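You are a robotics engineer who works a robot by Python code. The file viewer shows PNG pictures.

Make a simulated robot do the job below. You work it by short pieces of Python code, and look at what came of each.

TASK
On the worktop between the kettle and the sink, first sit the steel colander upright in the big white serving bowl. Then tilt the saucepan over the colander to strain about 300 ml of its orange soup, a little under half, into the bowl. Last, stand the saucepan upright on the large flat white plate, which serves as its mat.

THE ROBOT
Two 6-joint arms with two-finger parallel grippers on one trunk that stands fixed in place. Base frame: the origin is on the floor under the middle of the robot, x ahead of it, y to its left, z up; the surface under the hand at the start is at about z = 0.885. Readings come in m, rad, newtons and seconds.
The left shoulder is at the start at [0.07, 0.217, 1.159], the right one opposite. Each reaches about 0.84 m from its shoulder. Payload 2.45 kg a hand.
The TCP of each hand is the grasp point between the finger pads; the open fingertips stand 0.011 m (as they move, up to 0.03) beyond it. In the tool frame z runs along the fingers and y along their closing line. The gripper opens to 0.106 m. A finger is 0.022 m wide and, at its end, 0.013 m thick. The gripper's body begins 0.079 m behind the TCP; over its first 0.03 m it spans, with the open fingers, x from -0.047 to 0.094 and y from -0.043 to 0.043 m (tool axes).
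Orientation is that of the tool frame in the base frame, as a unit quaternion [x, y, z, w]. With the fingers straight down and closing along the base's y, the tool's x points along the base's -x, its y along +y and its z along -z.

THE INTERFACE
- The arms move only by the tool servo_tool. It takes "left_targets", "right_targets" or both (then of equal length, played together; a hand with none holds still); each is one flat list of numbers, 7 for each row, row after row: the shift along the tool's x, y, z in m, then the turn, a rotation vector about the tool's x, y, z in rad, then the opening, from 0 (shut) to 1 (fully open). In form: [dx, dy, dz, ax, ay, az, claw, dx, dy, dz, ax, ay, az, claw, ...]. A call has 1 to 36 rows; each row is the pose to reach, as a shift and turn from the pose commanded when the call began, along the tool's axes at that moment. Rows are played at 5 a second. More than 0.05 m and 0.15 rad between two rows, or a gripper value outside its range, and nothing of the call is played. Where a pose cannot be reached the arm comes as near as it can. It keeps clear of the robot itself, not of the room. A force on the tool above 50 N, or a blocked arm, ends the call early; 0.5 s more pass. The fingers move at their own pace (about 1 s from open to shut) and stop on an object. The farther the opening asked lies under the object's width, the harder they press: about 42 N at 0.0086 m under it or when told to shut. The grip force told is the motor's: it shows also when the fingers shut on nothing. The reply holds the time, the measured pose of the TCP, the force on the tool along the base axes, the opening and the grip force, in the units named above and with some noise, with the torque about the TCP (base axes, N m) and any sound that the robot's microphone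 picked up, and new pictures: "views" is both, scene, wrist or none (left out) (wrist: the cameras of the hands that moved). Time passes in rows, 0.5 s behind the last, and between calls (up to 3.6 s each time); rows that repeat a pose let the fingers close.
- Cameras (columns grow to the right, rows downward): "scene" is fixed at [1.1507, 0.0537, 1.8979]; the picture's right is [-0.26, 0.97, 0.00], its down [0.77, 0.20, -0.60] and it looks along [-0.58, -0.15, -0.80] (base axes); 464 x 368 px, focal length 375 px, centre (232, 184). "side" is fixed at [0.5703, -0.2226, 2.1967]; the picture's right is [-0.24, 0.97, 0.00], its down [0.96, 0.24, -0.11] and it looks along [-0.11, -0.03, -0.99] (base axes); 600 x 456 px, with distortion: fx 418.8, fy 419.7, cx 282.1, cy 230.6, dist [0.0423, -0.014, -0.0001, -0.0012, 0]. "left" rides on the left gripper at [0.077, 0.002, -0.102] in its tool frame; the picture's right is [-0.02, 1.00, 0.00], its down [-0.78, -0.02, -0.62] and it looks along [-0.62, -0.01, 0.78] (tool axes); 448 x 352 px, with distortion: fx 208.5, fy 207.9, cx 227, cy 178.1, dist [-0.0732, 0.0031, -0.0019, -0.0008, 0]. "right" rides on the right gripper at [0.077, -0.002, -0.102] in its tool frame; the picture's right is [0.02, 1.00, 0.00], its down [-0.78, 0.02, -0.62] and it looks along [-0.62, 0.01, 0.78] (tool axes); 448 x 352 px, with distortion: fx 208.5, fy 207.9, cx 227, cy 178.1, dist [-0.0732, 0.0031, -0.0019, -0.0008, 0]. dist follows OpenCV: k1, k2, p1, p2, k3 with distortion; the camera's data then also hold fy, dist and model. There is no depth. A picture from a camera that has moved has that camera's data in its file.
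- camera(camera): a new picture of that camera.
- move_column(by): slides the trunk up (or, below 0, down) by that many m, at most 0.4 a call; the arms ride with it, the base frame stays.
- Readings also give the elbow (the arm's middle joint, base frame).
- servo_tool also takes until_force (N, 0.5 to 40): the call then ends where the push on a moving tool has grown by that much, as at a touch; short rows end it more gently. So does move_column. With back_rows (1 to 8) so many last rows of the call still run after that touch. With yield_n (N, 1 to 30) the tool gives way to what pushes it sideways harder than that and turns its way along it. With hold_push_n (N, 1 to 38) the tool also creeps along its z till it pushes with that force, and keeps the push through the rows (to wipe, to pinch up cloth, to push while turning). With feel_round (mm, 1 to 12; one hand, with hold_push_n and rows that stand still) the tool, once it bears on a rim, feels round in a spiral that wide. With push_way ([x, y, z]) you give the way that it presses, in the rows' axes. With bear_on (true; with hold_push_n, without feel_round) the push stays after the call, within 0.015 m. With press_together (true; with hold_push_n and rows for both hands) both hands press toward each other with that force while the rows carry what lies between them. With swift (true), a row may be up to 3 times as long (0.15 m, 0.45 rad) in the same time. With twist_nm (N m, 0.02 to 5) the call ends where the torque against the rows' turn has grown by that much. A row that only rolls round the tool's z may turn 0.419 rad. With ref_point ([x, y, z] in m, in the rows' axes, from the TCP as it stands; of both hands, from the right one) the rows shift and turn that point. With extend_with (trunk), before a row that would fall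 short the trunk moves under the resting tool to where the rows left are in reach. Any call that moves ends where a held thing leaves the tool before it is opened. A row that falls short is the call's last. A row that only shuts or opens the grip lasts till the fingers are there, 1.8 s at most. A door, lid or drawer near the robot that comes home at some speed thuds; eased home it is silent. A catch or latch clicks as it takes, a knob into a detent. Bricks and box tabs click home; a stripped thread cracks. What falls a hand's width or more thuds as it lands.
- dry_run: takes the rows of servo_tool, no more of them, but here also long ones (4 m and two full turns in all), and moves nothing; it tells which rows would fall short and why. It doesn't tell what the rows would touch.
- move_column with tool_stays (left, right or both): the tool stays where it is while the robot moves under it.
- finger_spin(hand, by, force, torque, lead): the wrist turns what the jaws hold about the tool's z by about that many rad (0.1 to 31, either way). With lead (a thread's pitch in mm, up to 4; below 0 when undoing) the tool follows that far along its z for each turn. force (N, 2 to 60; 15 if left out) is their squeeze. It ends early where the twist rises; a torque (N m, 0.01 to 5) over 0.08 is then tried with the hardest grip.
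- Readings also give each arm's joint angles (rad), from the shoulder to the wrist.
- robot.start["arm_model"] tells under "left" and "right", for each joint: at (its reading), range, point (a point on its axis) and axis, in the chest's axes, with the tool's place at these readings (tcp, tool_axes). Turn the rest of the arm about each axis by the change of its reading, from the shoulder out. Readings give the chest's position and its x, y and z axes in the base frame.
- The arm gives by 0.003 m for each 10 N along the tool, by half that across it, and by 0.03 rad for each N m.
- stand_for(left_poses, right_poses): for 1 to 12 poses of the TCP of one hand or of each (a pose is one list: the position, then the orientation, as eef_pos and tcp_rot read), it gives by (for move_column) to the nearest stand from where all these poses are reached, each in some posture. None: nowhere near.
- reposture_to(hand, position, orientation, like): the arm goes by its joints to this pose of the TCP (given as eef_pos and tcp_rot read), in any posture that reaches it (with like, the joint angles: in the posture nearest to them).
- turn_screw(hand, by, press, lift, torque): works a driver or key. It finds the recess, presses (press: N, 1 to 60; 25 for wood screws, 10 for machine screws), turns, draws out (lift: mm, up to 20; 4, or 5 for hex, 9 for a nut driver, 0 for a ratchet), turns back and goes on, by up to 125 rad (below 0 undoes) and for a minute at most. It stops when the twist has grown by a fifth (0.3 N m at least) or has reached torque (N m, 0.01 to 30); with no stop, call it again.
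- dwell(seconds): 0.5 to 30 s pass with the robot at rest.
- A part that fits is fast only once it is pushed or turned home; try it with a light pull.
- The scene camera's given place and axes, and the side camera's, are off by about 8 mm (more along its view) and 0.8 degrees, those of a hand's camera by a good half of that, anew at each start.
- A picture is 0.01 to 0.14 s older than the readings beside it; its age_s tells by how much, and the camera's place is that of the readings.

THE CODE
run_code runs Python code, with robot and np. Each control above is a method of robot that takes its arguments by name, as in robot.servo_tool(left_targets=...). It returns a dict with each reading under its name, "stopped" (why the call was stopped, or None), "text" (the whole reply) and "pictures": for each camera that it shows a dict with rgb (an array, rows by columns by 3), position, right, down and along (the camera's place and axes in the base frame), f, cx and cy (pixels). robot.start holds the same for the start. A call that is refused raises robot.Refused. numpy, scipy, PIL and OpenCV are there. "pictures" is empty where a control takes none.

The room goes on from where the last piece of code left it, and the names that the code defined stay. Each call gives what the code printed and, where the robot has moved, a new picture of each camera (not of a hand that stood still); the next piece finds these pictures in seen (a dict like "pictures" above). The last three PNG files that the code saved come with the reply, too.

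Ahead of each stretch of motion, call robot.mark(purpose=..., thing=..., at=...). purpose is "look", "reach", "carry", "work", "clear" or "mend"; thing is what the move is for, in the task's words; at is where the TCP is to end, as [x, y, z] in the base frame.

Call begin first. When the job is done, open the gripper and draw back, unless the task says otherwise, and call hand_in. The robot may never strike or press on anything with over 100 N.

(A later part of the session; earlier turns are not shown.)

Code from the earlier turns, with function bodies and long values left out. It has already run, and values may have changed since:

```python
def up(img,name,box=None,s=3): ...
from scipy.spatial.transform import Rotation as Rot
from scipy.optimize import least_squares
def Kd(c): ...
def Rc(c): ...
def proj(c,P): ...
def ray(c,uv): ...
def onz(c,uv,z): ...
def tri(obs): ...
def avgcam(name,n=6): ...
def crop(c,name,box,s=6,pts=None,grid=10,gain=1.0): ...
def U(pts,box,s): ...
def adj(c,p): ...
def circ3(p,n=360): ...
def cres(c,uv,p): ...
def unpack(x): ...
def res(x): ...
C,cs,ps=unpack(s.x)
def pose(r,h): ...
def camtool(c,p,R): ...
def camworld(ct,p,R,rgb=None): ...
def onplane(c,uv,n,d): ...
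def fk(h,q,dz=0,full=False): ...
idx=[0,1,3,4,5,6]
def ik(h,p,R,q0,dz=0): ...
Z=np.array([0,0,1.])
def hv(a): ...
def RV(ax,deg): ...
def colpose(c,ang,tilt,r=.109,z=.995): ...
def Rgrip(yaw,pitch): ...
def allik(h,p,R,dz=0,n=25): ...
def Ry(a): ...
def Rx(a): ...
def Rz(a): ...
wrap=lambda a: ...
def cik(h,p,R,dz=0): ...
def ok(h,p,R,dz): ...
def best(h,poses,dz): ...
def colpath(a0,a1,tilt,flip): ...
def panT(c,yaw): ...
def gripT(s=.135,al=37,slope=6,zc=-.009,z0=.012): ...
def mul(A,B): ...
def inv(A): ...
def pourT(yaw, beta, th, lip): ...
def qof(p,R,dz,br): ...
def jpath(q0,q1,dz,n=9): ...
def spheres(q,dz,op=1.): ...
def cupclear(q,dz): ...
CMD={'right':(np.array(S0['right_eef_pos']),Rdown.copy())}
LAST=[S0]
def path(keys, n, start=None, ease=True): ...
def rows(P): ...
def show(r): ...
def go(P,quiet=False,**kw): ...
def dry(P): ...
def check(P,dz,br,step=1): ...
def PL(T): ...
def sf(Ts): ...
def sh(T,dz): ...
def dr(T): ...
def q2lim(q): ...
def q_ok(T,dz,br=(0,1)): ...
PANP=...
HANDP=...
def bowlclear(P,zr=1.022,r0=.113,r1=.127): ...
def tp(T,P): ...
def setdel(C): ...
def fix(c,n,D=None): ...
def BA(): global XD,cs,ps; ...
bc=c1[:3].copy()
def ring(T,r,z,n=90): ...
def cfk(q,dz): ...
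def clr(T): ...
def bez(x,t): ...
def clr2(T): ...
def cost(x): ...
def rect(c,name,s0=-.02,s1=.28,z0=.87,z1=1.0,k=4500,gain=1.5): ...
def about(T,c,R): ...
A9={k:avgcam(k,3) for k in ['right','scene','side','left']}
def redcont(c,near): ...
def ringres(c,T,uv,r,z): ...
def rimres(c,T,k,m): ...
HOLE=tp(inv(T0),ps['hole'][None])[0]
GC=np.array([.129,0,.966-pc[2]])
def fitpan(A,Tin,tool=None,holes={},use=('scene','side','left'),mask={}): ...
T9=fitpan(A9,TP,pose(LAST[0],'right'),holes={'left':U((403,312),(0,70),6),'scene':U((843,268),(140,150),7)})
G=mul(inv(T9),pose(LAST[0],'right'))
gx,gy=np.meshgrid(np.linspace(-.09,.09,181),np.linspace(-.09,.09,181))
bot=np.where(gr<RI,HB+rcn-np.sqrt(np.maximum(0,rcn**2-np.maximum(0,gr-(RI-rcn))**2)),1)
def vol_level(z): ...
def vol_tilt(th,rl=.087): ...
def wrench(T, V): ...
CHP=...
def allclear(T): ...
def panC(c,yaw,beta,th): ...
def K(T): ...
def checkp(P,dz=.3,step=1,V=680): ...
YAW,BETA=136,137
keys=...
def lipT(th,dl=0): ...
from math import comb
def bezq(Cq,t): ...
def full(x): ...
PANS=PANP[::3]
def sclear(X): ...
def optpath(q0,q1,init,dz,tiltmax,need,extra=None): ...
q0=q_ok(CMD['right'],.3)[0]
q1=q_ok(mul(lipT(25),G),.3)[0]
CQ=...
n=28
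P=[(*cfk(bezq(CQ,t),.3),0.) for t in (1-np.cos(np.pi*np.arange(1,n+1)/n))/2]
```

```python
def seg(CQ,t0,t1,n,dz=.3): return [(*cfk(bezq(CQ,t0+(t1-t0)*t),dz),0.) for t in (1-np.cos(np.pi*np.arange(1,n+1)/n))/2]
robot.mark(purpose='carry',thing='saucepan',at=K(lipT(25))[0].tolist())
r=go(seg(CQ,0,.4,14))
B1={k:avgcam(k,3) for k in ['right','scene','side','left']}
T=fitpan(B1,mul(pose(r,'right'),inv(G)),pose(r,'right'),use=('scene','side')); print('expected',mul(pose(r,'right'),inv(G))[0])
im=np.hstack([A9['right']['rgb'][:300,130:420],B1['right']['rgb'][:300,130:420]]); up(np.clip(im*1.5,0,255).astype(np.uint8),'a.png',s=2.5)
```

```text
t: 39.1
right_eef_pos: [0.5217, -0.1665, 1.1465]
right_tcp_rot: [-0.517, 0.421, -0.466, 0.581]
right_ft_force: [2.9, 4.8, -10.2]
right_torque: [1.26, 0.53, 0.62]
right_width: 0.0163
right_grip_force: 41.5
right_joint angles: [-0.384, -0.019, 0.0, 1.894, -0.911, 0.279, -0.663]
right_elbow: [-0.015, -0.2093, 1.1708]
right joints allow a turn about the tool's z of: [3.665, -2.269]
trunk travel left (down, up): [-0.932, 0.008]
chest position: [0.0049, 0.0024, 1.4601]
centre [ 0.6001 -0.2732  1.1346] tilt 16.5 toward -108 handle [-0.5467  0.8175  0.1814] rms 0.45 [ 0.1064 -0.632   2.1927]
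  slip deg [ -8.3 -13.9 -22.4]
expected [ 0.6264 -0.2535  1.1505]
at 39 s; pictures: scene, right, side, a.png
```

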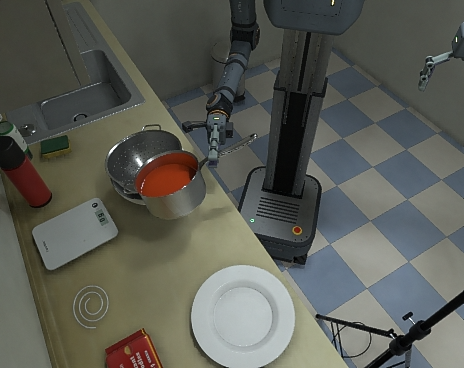

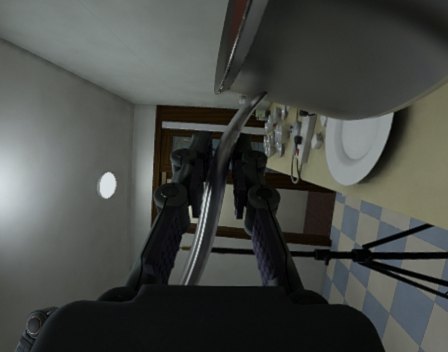

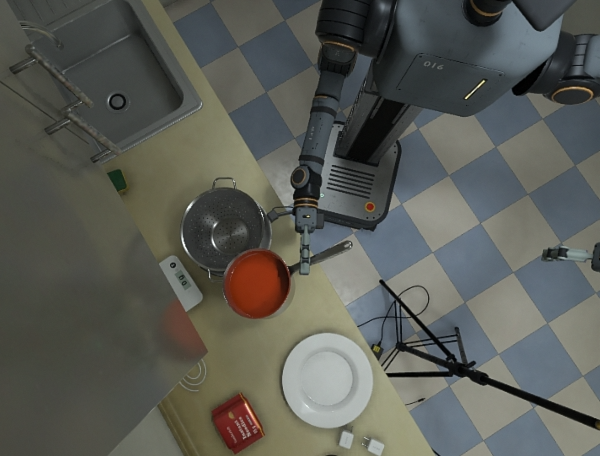

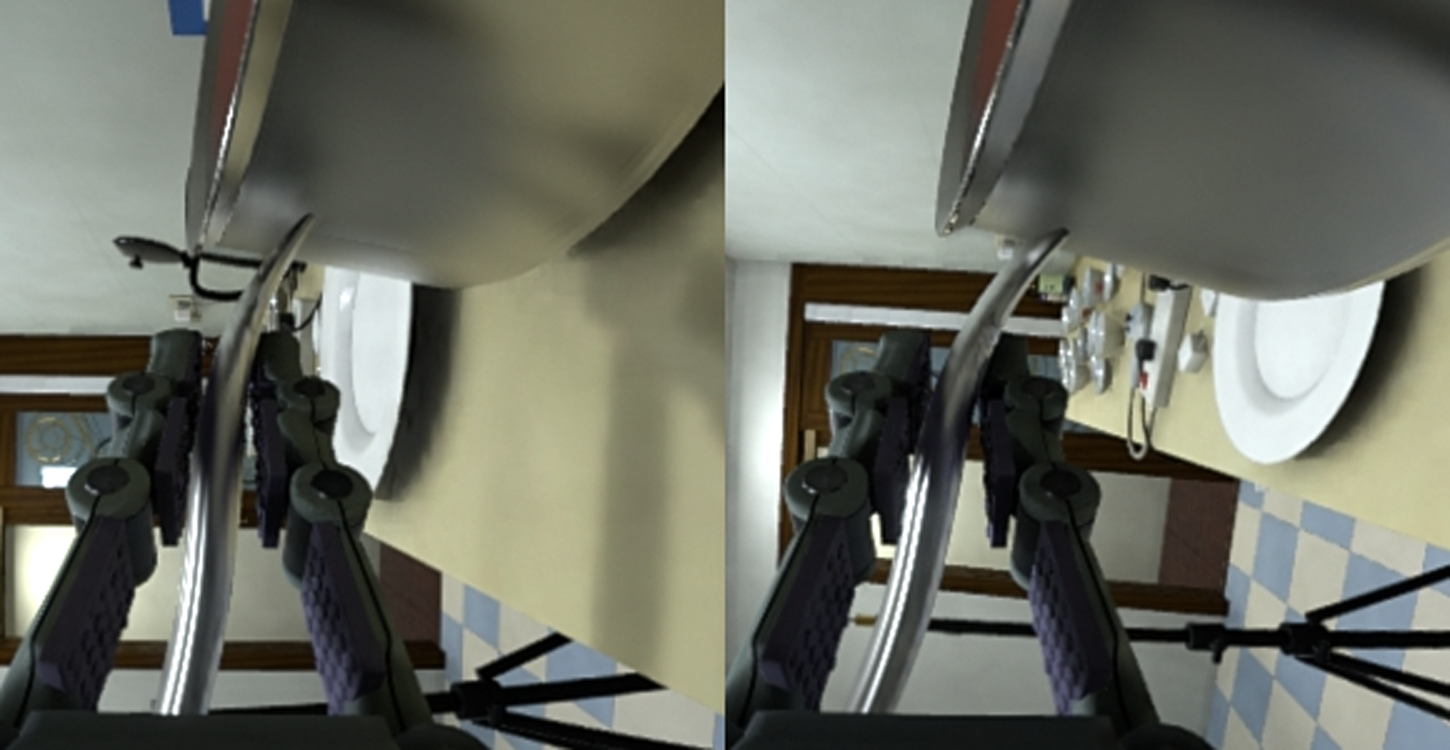

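```python
B1={k:avgcam(k,4) for k in ['right','scene','side','left']}
TB=fitpan(B1,T,pose(r,'right'),use=('scene','side'))
c=fix(B1['scene'],'scene'); crop(c,'a.png',(95,95,270,235),7,gain=1.3,pts=[proj(c,circ3(cs['bowl'],60))])
c=fix(B1['side'],'side'); crop(c,'b.png',(170,165,365,330),6,gain=1.3,pts=[proj(c,circ3(cs['bowl'],60))])
c=fix(B1['left'],'left'); crop(c,'c.png',(0,70,150,250),6,gain=1.4)
```

```text
centre [ 0.6001 -0.2732  1.1345] tilt 16.5 toward -108 handle [-0.5462  0.8178  0.1812] rms 0.44 [ 0.1032 -0.6027  2.1056]
  slip deg [ -8.3 -13.9 -22.5]
at 39 s; pictures: a.png, b.png, c.png
```

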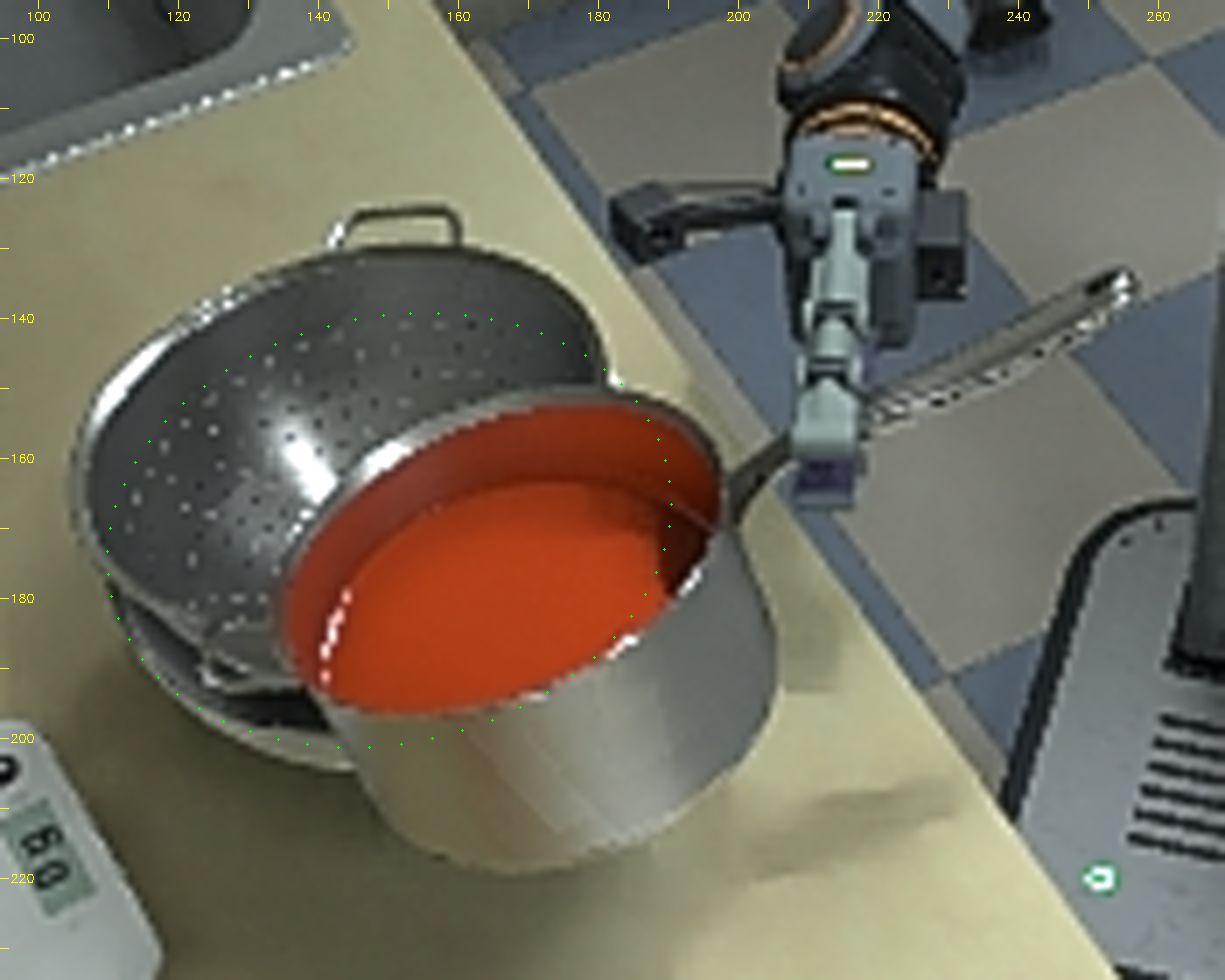

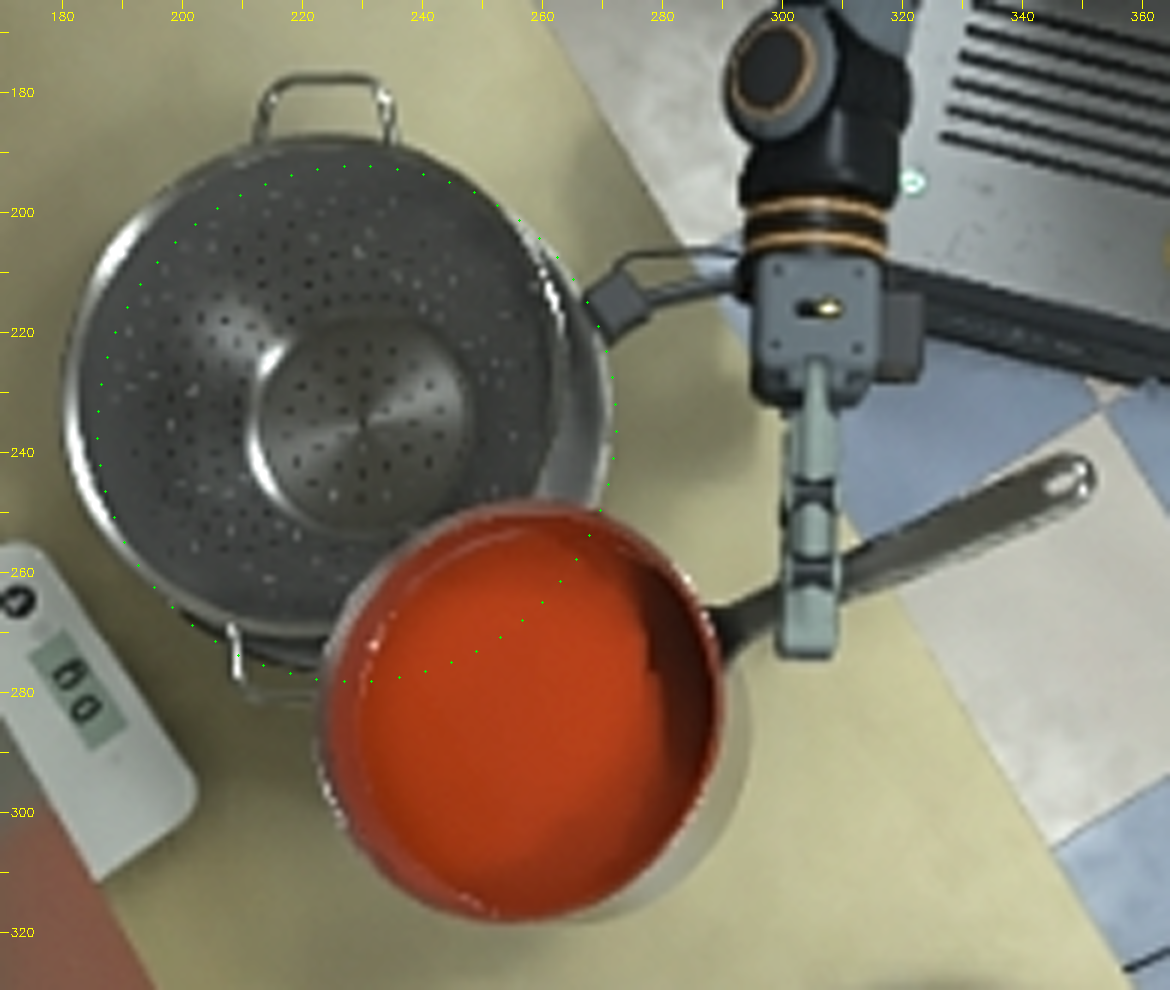

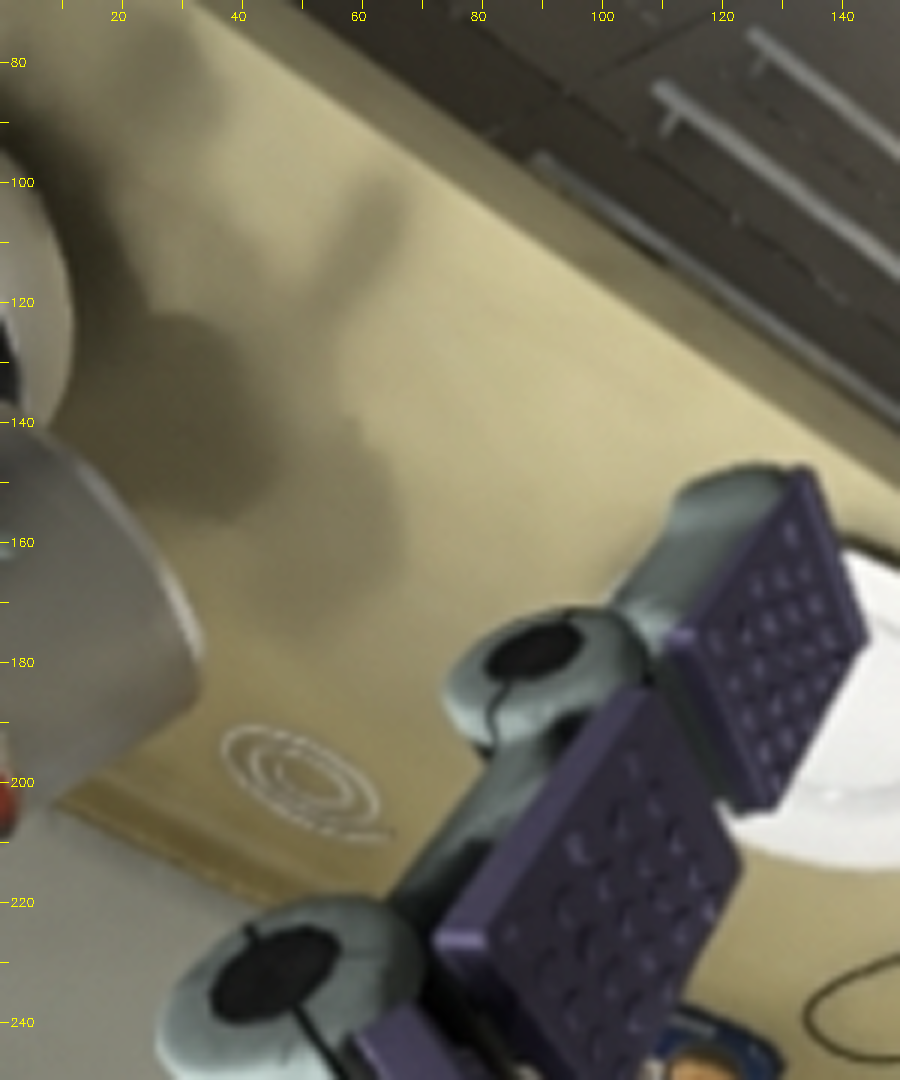

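```python
hs={'scene':U((1098,286),(95,95),7),'side':U((1058,482),(170,165),6)}
TB=fitpan(B1,TB,None,holes=hs,use=('scene','side'))
tool=pose(LAST[0],'right'); G=mul(inv(TB),tool)
def gripinfo(G):
    Gi=inv(G); h=Gi[1][:,0]; c=tp(Gi,GC[None])[0]; t=-c[0]/h[0]
    print('handle dir in tool',h,'alpha %.1f'%np.degrees(np.arctan2(-h[0],-h[2])),'crosses x=0 at',c+t*h,'s %.3f'%(.129+t),'pan normal in tool',Gi[1][:,2])
gripinfo(G); print(tool[1])
X=tp(TB,PANP); print('lowest',X[X[:,2].argmin()])
for dzz in [.3]:
  for th,z in [(0,1.14),(25,1.11),(34,1.098),(47,1.082),(52,1.076)]:
    for yaw in range(80,126,5):
        T=pourT(yaw,180,th,[bc[0]+.015,bc[1],z]); q,m=q_ok(mul(T,G),dzz)
        if m>-.05: print(th,yaw,q[idx].round(2),'m %.2f'%m,np.round(allclear(T),3))
```

```text
centre [ 0.6001 -0.2733  1.1344] tilt 16.5 toward -108 handle [-0.5784  0.7974  0.172 ] rms 0.60 [-2.1216  4.5626 -0.113 ]
handle dir in tool [-0.9026 -0.2082 -0.3768] alpha 67.3 crosses x=0 at [ 0.     -0.0041  0.0029] s 0.132 pan normal in tool [ 0.2386 -0.9705 -0.0354]
[[ 0.2106  0.1063  0.9718]
 [-0.9775  0.0304  0.2085]
 [-0.0074 -0.9939  0.1103]]
lowest [ 0.5822 -0.3186  1.024 ]
0 115 [-0.79 -0.11  2.16 -0.68  0.2  -1.22] m 0.05 [0.026 0.099]
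0 120 [-0.84  0.09  2.18 -0.33  0.21 -1.43] m 0.25 [0.026 0.098]
0 125 [-0.9   0.32  2.19  0.08  0.26 -1.69] m 0.25 [0.026 0.097]
25 120 [-0.9   0.66  2.49  2.32  0.34  3.  ] m -0.00 [0.024 0.148]
34 115 [-0.78  0.67  2.54  2.68  0.5   2.84] m -0.02 [0.022 0.162]
52 105 [-0.57  1.11  2.54  2.87  0.84 -2.82] m -0.03 [0.02  0.175]
at 39 s; pictures: none, as the robot has not moved
```

```python
cp=X[X[:,2].argmin()].copy(); cpl=tp(inv(TB),cp[None])[0]
from scipy.spatial.transform import Slerp
def sl(Ra,Rb,t): return Slerp([0,1],Rot.from_matrix([Ra,Rb]))(t).as_matrix()
Rl=RV(Z,125)@RV(np.cross(Z,hv(180)),3)
def atc(d,t): R=sl(TB[1],Rl,t); return cp+d-R@cpl,R
CMD0=CMD['right']
keys=[K(atc(np.array([.008,.013,.006]),.4)),K(atc(np.array([.012,.019,.02]),.8)),K(atc(np.array([.012,.02,.04]),1))]
P=path(keys,12); checkp(P); dry(P)
for p,R,o in P[1::2]:
    T=mul((p,R),inv(G)); Xp=tp(T,PANP); print(Xp[Xp[:,2].argmin()], (Xp[Xp[:,2]<1.05]@hv(58)).min() if (Xp[:,2]<1.05).any() else None)
```

```text
[ 0.597 -0.274  1.137] tilt 14.9 [-0.37 -0.04  1.87 -0.88  0.28 -0.75] m 0.12 [0.006 0.08 ] [-0.62  0.13  1.23]
[ 0.6   -0.271  1.136] tilt 14.5 [-0.37 -0.05  1.87 -0.94  0.28 -0.7 ] m 0.11 [0.006 0.081] [-0.61  0.11  1.23]
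[ 0.603 -0.266  1.135] tilt 13.8 [-0.36 -0.06  1.87 -1.04  0.27 -0.63] m 0.10 [0.005 0.083] [-0.61  0.09  1.23]
[ 0.607 -0.26   1.134] tilt 12.7 [-0.35 -0.08  1.87 -1.17  0.27 -0.53] m 0.08 [0.005 0.085] [-0.6   0.07  1.24]
[ 0.611 -0.253  1.134] tilt 11.4 [-0.34 -0.1   1.87 -1.32  0.27 -0.41] m 0.06 [0.007 0.09 ] [-0.58  0.03  1.25]
[ 0.615 -0.247  1.136] tilt 9.7 [-0.33 -0.13  1.88 -1.5   0.27 -0.28] m 0.03 [0.011 0.095] [-0.57 -0.01  1.26]
[ 0.619 -0.24   1.139] tilt 7.4 [-0.32 -0.16  1.89 -1.69  0.27 -0.15] m 0.00 [0.017 0.101] [-0.55 -0.06  1.28]
[ 0.621 -0.235  1.142] tilt 5.4 [-0.31 -0.18  1.9  -1.84  0.29 -0.05] m -0.02 [0.023 0.107] [-0.53 -0.1   1.29]
[ 0.623 -0.232  1.146] tilt 4.2 [-0.31 -0.2   1.91 -1.97  0.3   0.04] m -0.04 [0.029 0.113] [-0.52 -0.13  1.3 ]
[ 0.623 -0.231  1.152] tilt 3.4 [-0.31 -0.21  1.93 -2.08  0.32  0.12] m -0.05 [0.036 0.119] [-0.51 -0.16  1.3 ]
[ 0.624 -0.23   1.157] tilt 3.1 [-0.31 -0.22  1.95 -2.14  0.33  0.17] m -0.06 [0.042 0.124] [-0.51 -0.17  1.31]
[ 0.624 -0.229  1.158] tilt 3.0 [-0.31 -0.23  1.96 -2.16  0.33  0.18] m -0.07 [0.043 0.125] [-0.51 -0.17  1.31]
right hand would fall short: row 9, 10, 11, 12 (row 9: the arm would meet the robot's body; short by 0.006 m and 0.035 rad; the last pose is in reach with the trunk moved by -0.5 m; with extend_with the robot looks for a place from which the rows are in reach)
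[ 0.5816 -0.3201  1.0278] 0.026460565430474623
[ 0.5932 -0.3138  1.0274] 0.036491850575565137
[ 0.6044 -0.3072  1.0319] 0.04628570905694081
[ 0.6208 -0.3045  1.0426] 0.058944816293453196
[ 0.654  -0.296   1.0556] None
[ 0.6656 -0.2892  1.0623] None
at 39 s; pictures: scene, side
```

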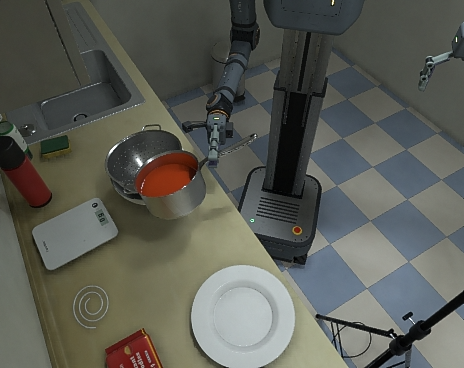

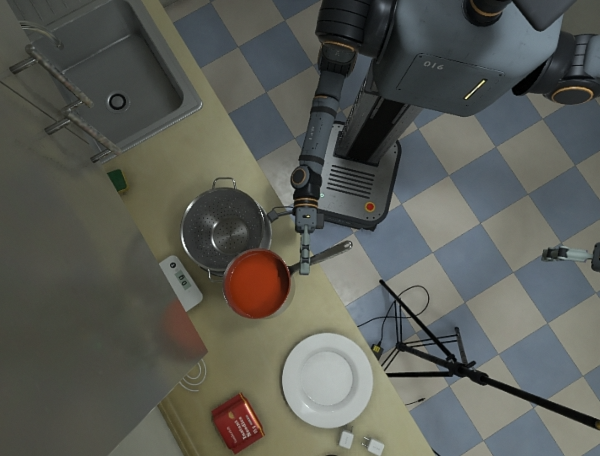

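```python
Rl=RV(Z,127)@RV(np.cross(Z,hv(170)),4)
keys=[K(atc(np.array([.009,.012,.004]),.4)),K(atc(np.array([.013,.014,.018]),.8)),K(atc(np.array([.011,.008,.036]),1))]
P=path(keys,13); checkp(P,step=3)
d_=robot.dry_run(right_targets=rows(P))['text']; print(d_)
if d_.startswith('every'):
    robot.mark(purpose='mend',thing='saucepan',at=P[-1][0].tolist())
    r=go(P)
    B2={k:avgcam(k,4) for k in ['right','scene','side']}
    tool=pose(r,'right'); T=fitpan(B2,mul(tool,inv(G)),None,use=('scene','side')); print('expected',mul(tool,inv(G))[0])
    c=fix(B2['scene'],'scene'); crop(c,'a.png',(95,95,270,235),7,gain=1.3,pts=[proj(c,circ3([*bc[:2],1.018,.121],60)),proj(c,tp(T,HOLE[None]))])
    c=fix(B2['side'],'side'); crop(c,'b.png',(170,165,365,330),6,gain=1.3,pts=[proj(c,circ3([*bc[:2],1.018,.121],60)),proj(c,tp(T,HOLE[None]))])
    im=np.hstack([B1['right']['rgb'][:300,130:420],B2['right']['rgb'][:300,130:420]]); up(np.clip(im*1.5,0,255).astype(np.uint8),'c.png',s=2.5)
```

```text
[ 0.602 -0.268  1.135] tilt 14.3 [-0.36 -0.05  1.87 -0.99  0.28 -0.66] m 0.11 [0.004 0.081] [-0.61  0.11  1.23]
[ 0.613 -0.252  1.133] tilt 11.3 [-0.33 -0.09  1.87 -1.35  0.27 -0.37] m 0.07 [0.006 0.088] [-0.58  0.03  1.25]
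[ 0.621 -0.241  1.142] tilt 5.8 [-0.32 -0.12  1.91 -1.83  0.3   0.  ] m 0.04 [0.022 0.102] [-0.53 -0.1   1.29]
[ 0.62  -0.242  1.154] tilt 4.1 [-0.32 -0.12  1.97 -2.06  0.33  0.21] m 0.04 [0.037 0.114] [-0.51 -0.15  1.3 ]
every row is in reach
t: 42.3
right_eef_pos: [0.5377, -0.1379, 1.1532]
right_tcp_rot: [0.611, -0.39, 0.465, -0.509]
right_ft_force: [0.1, 0.3, -11.1]
right_torque: [1.17, 0.92, 0.02]
right_width: 0.0163
right_grip_force: 42.1
right_joint angles: [-0.333, -0.112, 0.0, 1.983, -2.049, 0.332, 0.206]
right_elbow: [-0.0001, -0.184, 1.1692]
right joints allow a turn about the tool's z of: [2.793, -3.142]
trunk travel left (down, up): [-0.932, 0.008]
chest position: [0.0048, -0.0008, 1.4589]
centre [ 0.6186 -0.2444  1.1524] tilt 4.8 toward -63 handle [-0.6002  0.7956  0.0823] rms 0.37 [ 0.5639  1.1296 -0.    ]
expected [ 0.6203 -0.2422  1.1544]
at 42 s; pictures: scene, right, side, a.png, b.png, c.png
```

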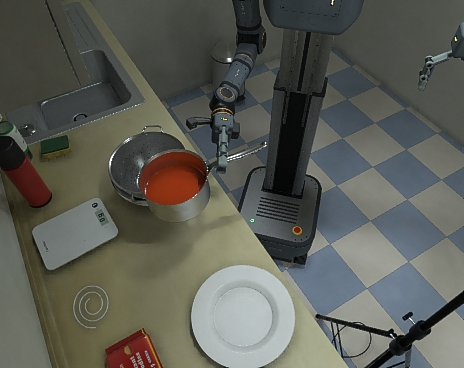

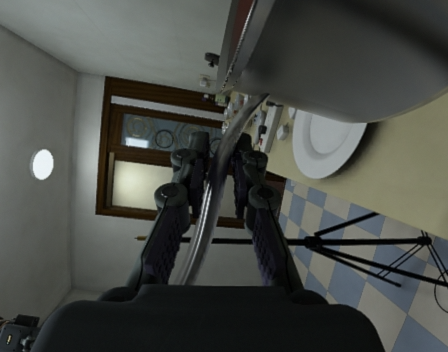

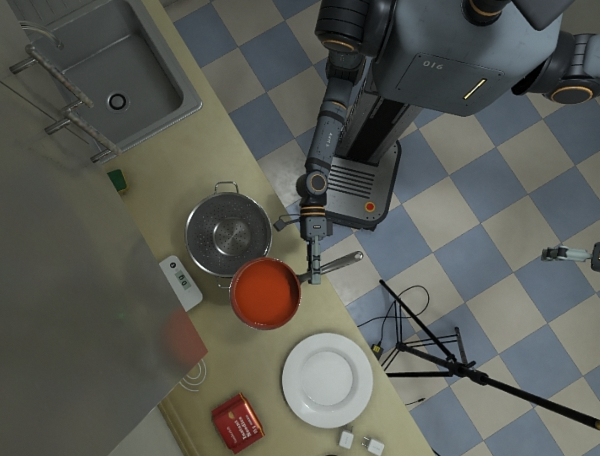

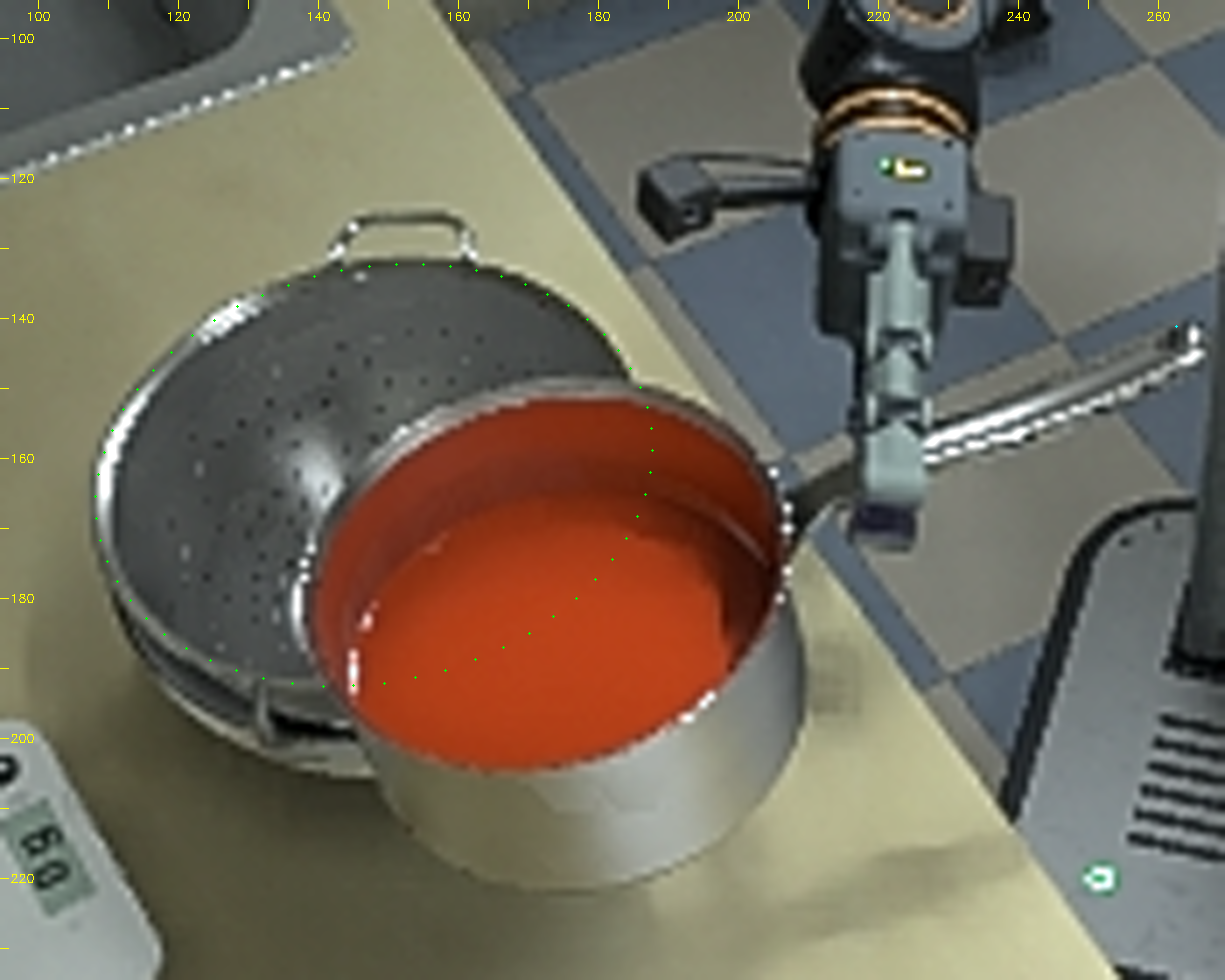

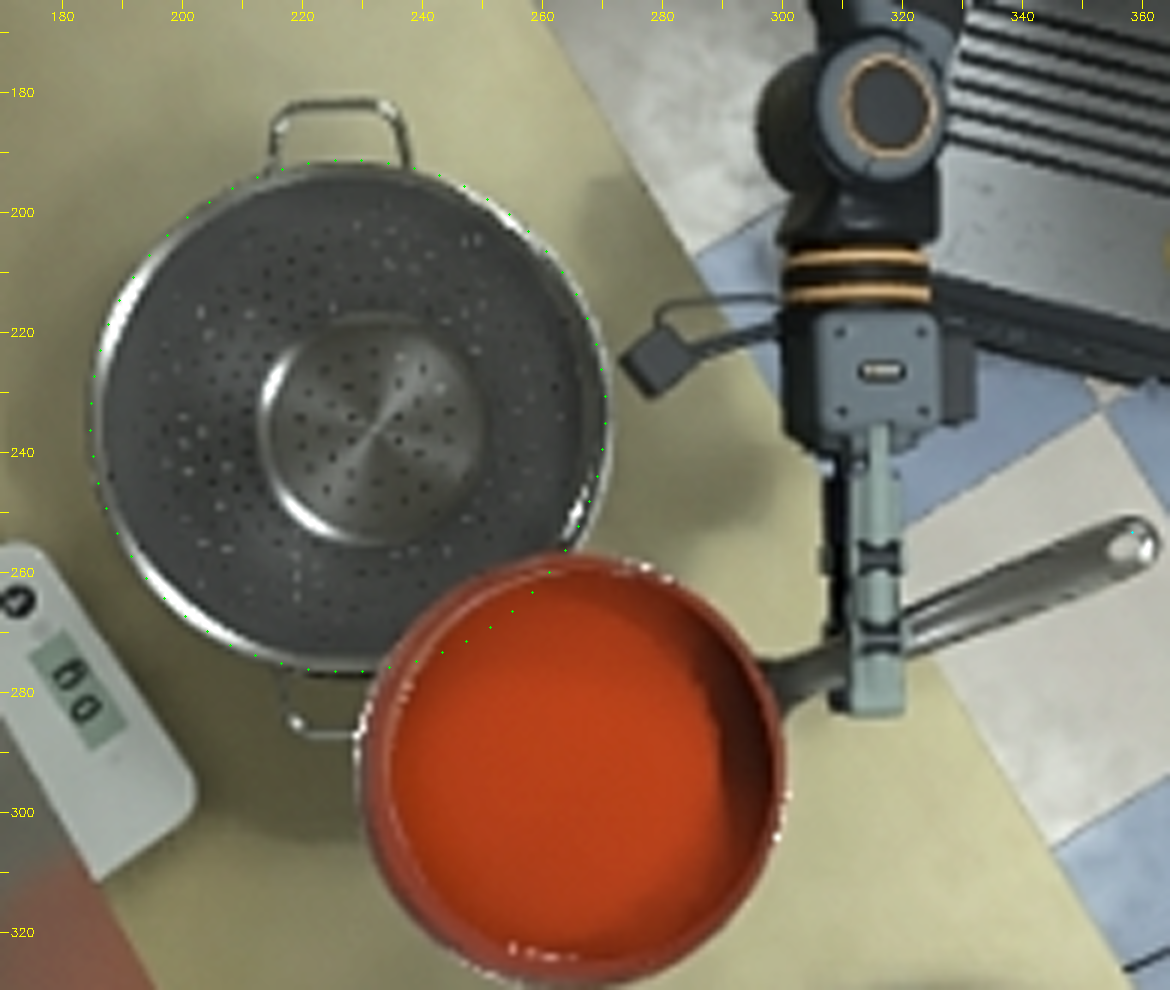

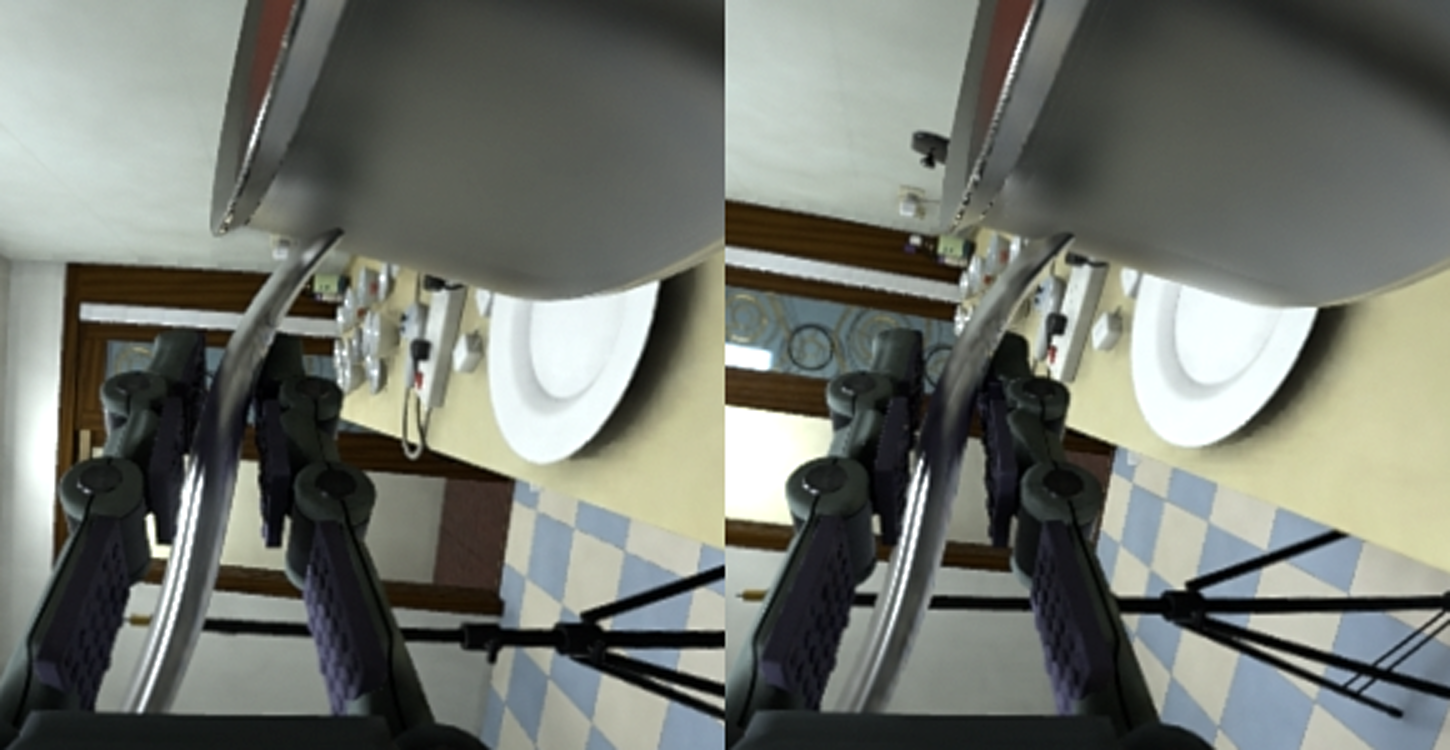

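```python
hs={'scene':U((1176,337),(95,95),7),'side':U((1132,545),(170,165),6)}
T2=fitpan(B2,T,None,holes=hs,use=('scene','side')); G=mul(inv(T2),CMD['right']); gripinfo(G)
def roll(T): return np.degrees(np.arcsin(-T[1][2,1]))
def mx(q): return min(q[0]+1.15,q[1]-q2lim(q),2.513-q[3])
for beta in [165,172]:
  for th,z in [(25,1.108),(34,1.096),(47,1.08),(54,1.072)]:
    for yaw in range(95,130,3):
        T=pourT(yaw,beta,th,[bc[0]+.02,bc[1],z]); q,m=qof(*mul(T,G),.3,(0,0))
        if q is not None and mx(q)>-.02: print(beta,th,yaw,q[idx].round(2),'m %.2f roll %.1f'%(mx(q),roll(T)),np.round(allclear(T),3))
```

```text
centre [ 0.6186 -0.2445  1.1523] tilt 4.6 toward -63 handle [-0.5833  0.8083  0.0802] rms 0.40 [-0.1199  1.5828 -0.3045]
handle dir in tool [-0.9072 -0.2216 -0.3575] alpha 68.5 crosses x=0 at [ 0.     -0.0024  0.0033] s 0.133 pan normal in tool [ 0.2493 -0.9679 -0.0326]
165 25 113 [-0.69 -0.07  2.34  0.57 -0.19 -2.01] m 0.09 roll 6.3 [0.02  0.137]
165 25 116 [-0.73  0.09  2.36  0.41 -0.14 -1.73] m 0.15 roll 6.3 [0.02  0.137]
165 25 119 [-0.77  0.27  2.37 -0.16 -0.09 -1.03] m 0.14 roll 6.3 [0.02  0.137]
165 25 122 [-0.82  0.48  2.38 -1.18 -0.12  0.13] m 0.14 roll 6.3 [0.021 0.137]
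165 25 125 [-0.88  0.71  2.38 -1.55 -0.25  0.63] m 0.13 roll 6.3 [0.021 0.137]
165 25 128 [-0.95  0.99  2.37 -1.63 -0.45  0.86] m 0.14 roll 6.3 [0.021 0.137]
165 34 110 [-0.64 -0.04  2.38  0.15 -0.26 -1.41] m 0.12 roll 8.3 [0.017 0.141]
165 34 113 [-0.68  0.14  2.4  -0.03 -0.23 -1.09] m 0.11 roll 8.3 [0.017 0.141]
165 34 116 [-0.72  0.34  2.41 -0.41 -0.21 -0.57] m 0.10 roll 8.3 [0.018 0.141]
165 34 119 [-0.78  0.58  2.42 -0.9  -0.26  0.08] m 0.09 roll 8.3 [0.018 0.141]
165 34 122 [-0.85  0.86  2.42 -1.24 -0.4   0.59] m 0.09 roll 8.3 [0.018 0.141]
165 34 125 [-0.97  1.29  2.42 -1.35 -0.71  0.94] m 0.09 roll 8.3 [0.019 0.141]
165 47 101 [-0.51 -0.1   2.39 -0.19 -0.4  -0.91] m 0.06 roll 10.9 [0.014 0.146]
165 47 104 [-0.55  0.06  2.41 -0.23 -0.4  -0.73] m 0.10 roll 10.9 [0.015 0.146]
165 47 107 [-0.59  0.24  2.43 -0.33 -0.4  -0.48] m 0.09 roll 10.9 [0.015 0.146]
165 47 110 [-0.64  0.46  2.44 -0.51 -0.41 -0.13] m 0.07 roll 10.9 [0.015 0.146]
165 47 113 [-0.7   0.73  2.45 -0.76 -0.46  0.31] m 0.06 roll 10.9 [0.016 0.146]
165 47 116 [-0.8   1.1   2.45 -1.   -0.63  0.79] m 0.06 roll 10.9 [0.017 0.146]
165 54 95 [-0.44 -0.12  2.37 -0.37 -0.47 -0.64] m 0.04 roll 12.1 [0.014 0.148]
165 54 98 [-0.47  0.02  2.4  -0.35 -0.49 -0.53] m 0.12 roll 12.1 [0.014 0.148]
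165 54 101 [-0.51  0.18  2.42 -0.38 -0.49 -0.36] m 0.10 roll 12.1 [0.014 0.148]
165 54 104 [-0.56  0.38  2.43 -0.45 -0.5  -0.12] m 0.08 roll 12.1 [0.015 0.148]
165 54 107 [-0.61  0.62  2.44 -0.59 -0.53  0.2 ] m 0.07 roll 12.1 [0.015 0.148]
165 54 110 [-0.69  0.92  2.45 -0.78 -0.61  0.61] m 0.06 roll 12.1 [0.016 0.147]
172 25 113 [-0.72 -0.03  2.4   0.36 -0.25 -1.78] m 0.12 roll 3.4 [0.021 0.145]
172 25 116 [-0.76  0.17  2.41  0.11 -0.2  -1.39] m 0.10 roll 3.4 [0.021 0.145]
172 25 119 [-0.81  0.39  2.42 -0.46 -0.17 -0.66] m 0.09 roll 3.4 [0.021 0.145]
172 25 122 [-0.87  0.65  2.42 -1.1  -0.25  0.14] m 0.09 roll 3.4 [0.021 0.145]
172 25 125 [-0.95  0.97  2.42 -1.37 -0.45  0.59] m 0.09 roll 3.4 [0.022 0.144]
172 34 107 [-0.62 -0.15  2.42  0.15 -0.39 -1.51] m 0.01 roll 4.5 [0.018 0.151]
172 34 110 [-0.65  0.04  2.44  0.06 -0.37 -1.26] m 0.07 roll 4.5 [0.018 0.151]
172 34 113 [-0.7   0.26  2.46 -0.14 -0.34 -0.9 ] m 0.06 roll 4.5 [0.018 0.151]
172 34 116 [-0.75  0.53  2.47 -0.49 -0.34 -0.36] m 0.05 roll 4.5 [0.019 0.151]
172 34 119 [-0.83  0.86  2.47 -0.91 -0.44  0.27] m 0.04 roll 4.5 [0.019 0.151]
172 47 98 [-0.46 -0.15  2.42 -0.16 -0.57 -1.  ] m 0.01 roll 5.8 [0.015 0.158]
172 47 101 [-0.49  0.01  2.44 -0.15 -0.58 -0.86] m 0.07 roll 5.8 [0.015 0.158]
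172 47 104 [-0.53  0.22  2.47 -0.18 -0.57 -0.65] m 0.05 roll 5.8 [0.016 0.158]
172 47 107 [-0.58  0.46  2.48 -0.29 -0.56 -0.34] m 0.03 roll 5.8 [0.016 0.158]
172 47 110 [-0.65  0.77  2.49 -0.49 -0.58  0.09] m 0.02 roll 5.8 [0.016 0.158]
172 47 113 [-0.77  1.29  2.5  -0.78 -0.77  0.74] m 0.01 roll 5.8 [0.017 0.158]
172 54 95 [-0.4   0.02  2.43 -0.26 -0.68 -0.63] m 0.09 roll 6.5 [0.015 0.161]
172 54 98 [-0.44  0.2   2.45 -0.24 -0.68 -0.48] m 0.06 roll 6.5 [0.015 0.16 ]
172 54 101 [-0.49  0.42  2.47 -0.27 -0.67 -0.26] m 0.05 roll 6.5 [0.015 0.16 ]
172 54 104 [-0.55  0.69  2.48 -0.36 -0.67  0.06] m 0.03 roll 6.5 [0.016 0.16 ]
172 54 107 [-0.64  1.07  2.49 -0.55 -0.73  0.54] m 0.02 roll 6.5 [0.016 0.16 ]
at 42 s; pictures: none, as the robot has not moved
```

```python
LIP=np.array([bc[0]+.02,bc[1]+.003,0])
def lipT(th):
    z=np.interp(th,[10,25,34,47,54],[1.135,1.113,1.101,1.086,1.079]); yaw=np.interp(th,[10,25,34,47,54],[124,119,113.5,104.5,98.5])
    return pourT(yaw,171,th,LIP+z*Z)
def checkq(P,dz=.3,step=1,br=(0,0)):
    for p,R,o in P[step-1::step]:
        q,m=qof(p,R,dz,br); T=mul((p,R),inv(G))
        print(T[0].round(3),'tilt %.1f roll %.1f'%(np.degrees(np.arccos(T[1][2,2])),roll(T)),None if q is None else (q[idx].round(2),round(mx(q),2)),np.round(allclear(T),3))
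def optpath(q0,q1,init,dz,tiltmax,need,extra=None):
    ts=np.linspace(0,1,25)
    def mk(x): return [q0]+[full(v) for v in x.reshape(-1,6)]+[q1]
    def f(x):
        Cq=mk(x); Q=np.array([bezq(Cq,t) for t in ts]); Tt=[cfk(q,dz) for q in Q]; Tp=[mul(T,inv(G)) for T in Tt]
        c=np.array([T[0] for T in Tp]); n=np.array([T[1][:,2] for T in Tp]); h=np.array([T[1][:,0] for T in Tp])
        cl=np.array([[sclear(tp(a,PANS)),sclear(tp(b,HANDP))] for a,b in zip(Tp,Tt)])
        lim=np.array([q2lim(q) for q in Q])+.04*np.sin(np.pi*ts); rl=np.array([roll(T) for T in Tp])
        w=np.exp(-((Q[1:,5]+Q[:-1,5])/2/.16)**2)
        return np.r_[np.diff(c,axis=0).ravel()*10,np.diff(Q,axis=0).ravel()*.7,np.diff(n,axis=0).ravel()*4,np.diff(h,axis=0).ravel()*2,np.maximum(0,need(ts)[:,None]-cl).ravel()*100,np.maximum(0,lim-Q[:,1])*30,np.diff(Q[:,4])*w*8,np.maximum(0,Q[:,3]-2.47)*30,np.maximum(0,np.abs(rl)-4)*.2,np.maximum(0,np.degrees(np.arccos(n[:,2]))-tiltmax(ts))*.3,[] if extra is None else extra(Tp,Q)]
    s=least_squares(f,np.array(init).ravel(),max_nfev=50); return mk(s.x)
q0=qof(*CMD['right'],.3,(0,1))[0]; q1=qof(*mul(lipT(26),G),.3,(0,0))[0]
CQ=optpath(q0,q1,[[-.45,0,2.05,-1.4,.3,-.4],[-.6,.15,2.15,-.6,.25,-.9],[-.75,.3,2.3,-.45,.05,-.9]],.3,lambda t:np.interp(t,[0,.5,1],[7,14,26.5]),lambda t:np.interp(t,[0,.7,1],[.034,.03,.01]))
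for t in np.linspace(0,1,11): print(bezq(CQ,t)[idx].round(2))
P=seg(CQ,0,1,22); PP=[K(lipT(t)) for t in [30,35,40,45,50,54]]
checkq(P,step=2); checkq(PP); dry(P+PP)
```

```text
[-0.32 -0.12  1.97 -2.07  0.33  0.22]
[-0.39  0.07  2.01 -1.71  0.32  0.05]
[-0.45  0.27  2.03 -1.34  0.33 -0.15]
[-0.51  0.44  2.05 -0.99  0.33 -0.36]
[-0.57  0.56  2.07 -0.7   0.31 -0.55]
[-0.62  0.63  2.12 -0.5   0.26 -0.69]
[-0.67  0.64  2.18 -0.37  0.18 -0.79]
[-0.71  0.59  2.26 -0.31  0.08 -0.84]
[-0.75  0.51  2.33 -0.3  -0.02 -0.86]
[-0.77  0.41  2.4  -0.3  -0.12 -0.86]
[-0.79  0.33  2.44 -0.25 -0.19 -0.89]
[ 0.615 -0.248  1.154] tilt 4.7 roll 1.3 (array([-0.33, -0.08,  1.98,  1.14, -0.33, -2.95]), np.float64(0.08)) [0.034 0.113]
[ 0.606 -0.255  1.156] tilt 5.0 roll 2.4 (array([-0.37,  0.03,  2.  ,  1.35, -0.32, -3.05]), np.float64(0.19)) [0.034 0.108]
[ 0.592 -0.261  1.154] tilt 5.3 roll 3.1 (array([-0.43,  0.22,  2.02,  1.7 , -0.33,  3.05]), np.float64(0.38)) [0.033 0.102]
[ 0.574 -0.267  1.155] tilt 6.0 roll 3.5 (array([-0.51,  0.43,  2.05,  2.13, -0.33,  2.79]), np.float64(0.47)) [0.032 0.101]
[ 0.558 -0.275  1.158] tilt 7.5 roll 4.0 (array([-0.58,  0.59,  2.09,  2.51, -0.3 ,  2.55]), np.float64(0.43)) [0.034 0.106]
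[ 0.542 -0.281  1.159] tilt 10.1 roll 4.1 (array([-0.66,  0.64,  2.16,  2.74, -0.21,  2.38]), np.float64(0.35)) [0.033 0.114]
[ 0.524 -0.286  1.159] tilt 13.8 roll 3.9 (array([-0.72,  0.59,  2.26,  2.83, -0.08,  2.3 ]), np.float64(0.25)) [0.031 0.127]
[ 0.506 -0.296  1.161] tilt 18.1 roll 4.0 (array([-0.75,  0.48,  2.35, -0.31, -0.05, -0.86]), np.float64(0.16)) [0.032 0.142]
[ 0.492 -0.307  1.159] tilt 22.1 roll 4.1 (array([-0.78,  0.39,  2.41, -0.3 , -0.14, -0.86]), np.float64(0.1)) [0.032 0.152]
[ 0.484 -0.312  1.153] tilt 25.0 roll 4.0 (array([-0.79,  0.35,  2.43, -0.27, -0.18, -0.88]), np.float64(0.08)) [0.027 0.151]
[ 0.482 -0.312  1.15 ] tilt 26.0 roll 3.9 (array([-0.79,  0.33,  2.44, -0.25, -0.19, -0.89]), np.float64(0.08)) [0.024 0.15 ]
[ 0.486 -0.314  1.15 ] tilt 30.0 roll 4.5 (array([-0.74,  0.28,  2.45, -0.14, -0.26, -0.96]), np.float64(0.06)) [0.023 0.152]
[ 0.491 -0.317  1.15 ] tilt 35.0 roll 5.1 (array([-0.69,  0.24,  2.47, -0.1 , -0.35, -0.93]), np.float64(0.04)) [0.022 0.155]
[ 0.496 -0.32   1.151] tilt 40.0 roll 5.8 (array([-0.62,  0.19,  2.48, -0.11, -0.45, -0.87]), np.float64(0.04)) [0.021 0.159]
[ 0.501 -0.325  1.151] tilt 45.0 roll 6.4 (array([-0.56,  0.18,  2.48, -0.15, -0.53, -0.74]), np.float64(0.04)) [0.02  0.161]
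[ 0.505 -0.33   1.15 ] tilt 50.0 roll 6.9 (array([-0.49,  0.17,  2.47, -0.19, -0.61, -0.62]), np.float64(0.04)) [0.02  0.164]
[ 0.509 -0.335  1.15 ] tilt 54.0 roll 7.3 (array([-0.44,  0.17,  2.46, -0.23, -0.67, -0.52]), np.float64(0.05)) [0.02  0.166]
right hand would fall short: row 15, 16, 17, 18, 19, 20, 21, 22, 23, 24, 25, 26, 27, 28 (row 15: the arm can't take that pose from this posture; short by 0.004 m and 0.035 rad; another posture of the arm reaches the last pose; with extend_with the robot looks for a place from which the rows are in reach)
at 42 s; pictures: scene, side
```

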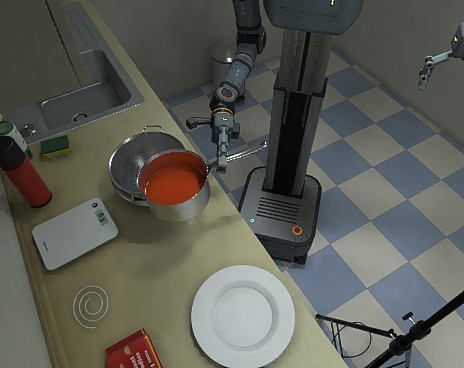

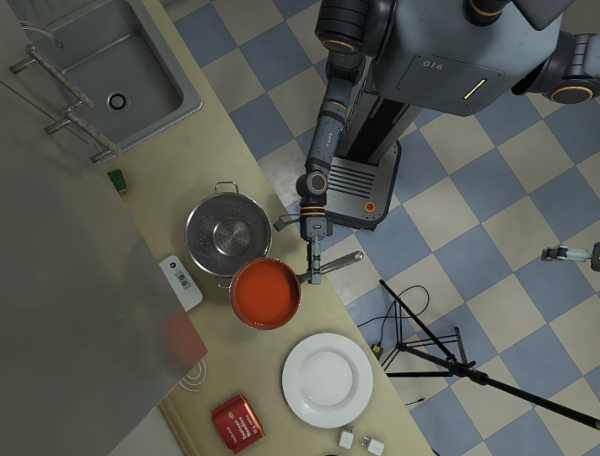

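```python
def dt(P): return robot.dry_run(right_targets=rows(P))['text'][:260]
for n in [12,15,18,22,26,30]:
    print(n,dt(seg(CQ,0,1,n)+PP))
P=seg(CQ,0,1,22)
for k in [14,15,16,18,22]: print(k,dt(P[:k]))
```

```text
12 right hand would fall short: row 9, 10, 11, 12, 13, 14, 15, 16, 17, 18 (row 9: the arm can't take that pose from this posture; short by 0.011 m and 0.122 rad; another posture of the arm reaches the last pose; with extend_with the robot looks for a place from w
15 right hand would fall short: row 11, 12, 13, 14, 15, 16, 17, 18, 19, 20, 21 (row 11: the arm can't take that pose from this posture; short by 0.009 m and 0.105 rad; another posture of the arm reaches the last pose; with extend_with the robot looks for a place 
18 right hand would fall short: row 13, 14, 15, 16, 17, 18, 19, 20, 21, 22, 23, 24 (row 13: the arm can't take that pose from this posture; short by 0.007 m and 0.07 rad; another posture of the arm reaches the last pose; with extend_with the robot looks for a pla
22 right hand would fall short: row 15, 16, 17, 18, 19, 20, 21, 22, 23, 24, 25, 26, 27, 28 (row 15: the arm can't take that pose from this posture; short by 0.004 m and 0.035 rad; another posture of the arm reaches the last pose; with extend_with the robot looks 
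26 right hand would fall short: row 18, 19, 20, 21, 22, 23, 24, 25, 26, 27, 28, 29, 30, 31, 32 (row 18: the arm can't take that pose from this posture; short by 0.004 m and 0.052 rad; another posture of the arm reaches the last pose; with extend_with the robot lo
30 right hand would fall short: row 21, 22, 23, 24, 25, 26, 27, 28, 29, 30, 31, 32, 33, 34, 35, 36 (row 21: the arm can't take that pose from this posture; short by 0.005 m and 0.052 rad; another posture of the arm reaches the last pose; with extend_with the robo
14 every row is in reach
15 right hand would fall short: row 15 (row 15: the arm can't take that pose from this posture; short by 0.004 m and 0.035 rad; another posture of the arm reaches the last pose; with extend_with the robot looks for a place from which the rows are in reach)
16 right hand would fall short: row 15, 16 (row 15: the arm can't take that pose from this posture; short by 0.004 m and 0.035 rad; another posture of the arm reaches the last pose; with extend_with the robot looks for a place from which the rows are in reach)
18 right hand would fall short: row 15, 16, 17, 18 (row 15: the arm can't take that pose from this posture; short by 0.004 m and 0.035 rad; another posture of the arm reaches the last pose; with extend_with the robot looks for a place from which the rows are in r
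22 right hand would fall short: row 15, 16, 17, 18, 19, 20, 21, 22 (row 15: the arm can't take that pose from this posture; short by 0.004 m and 0.035 rad; another posture of the arm reaches the last pose; with extend_with the robot looks for a place from which t
at 42 s; pictures: scene, side
```

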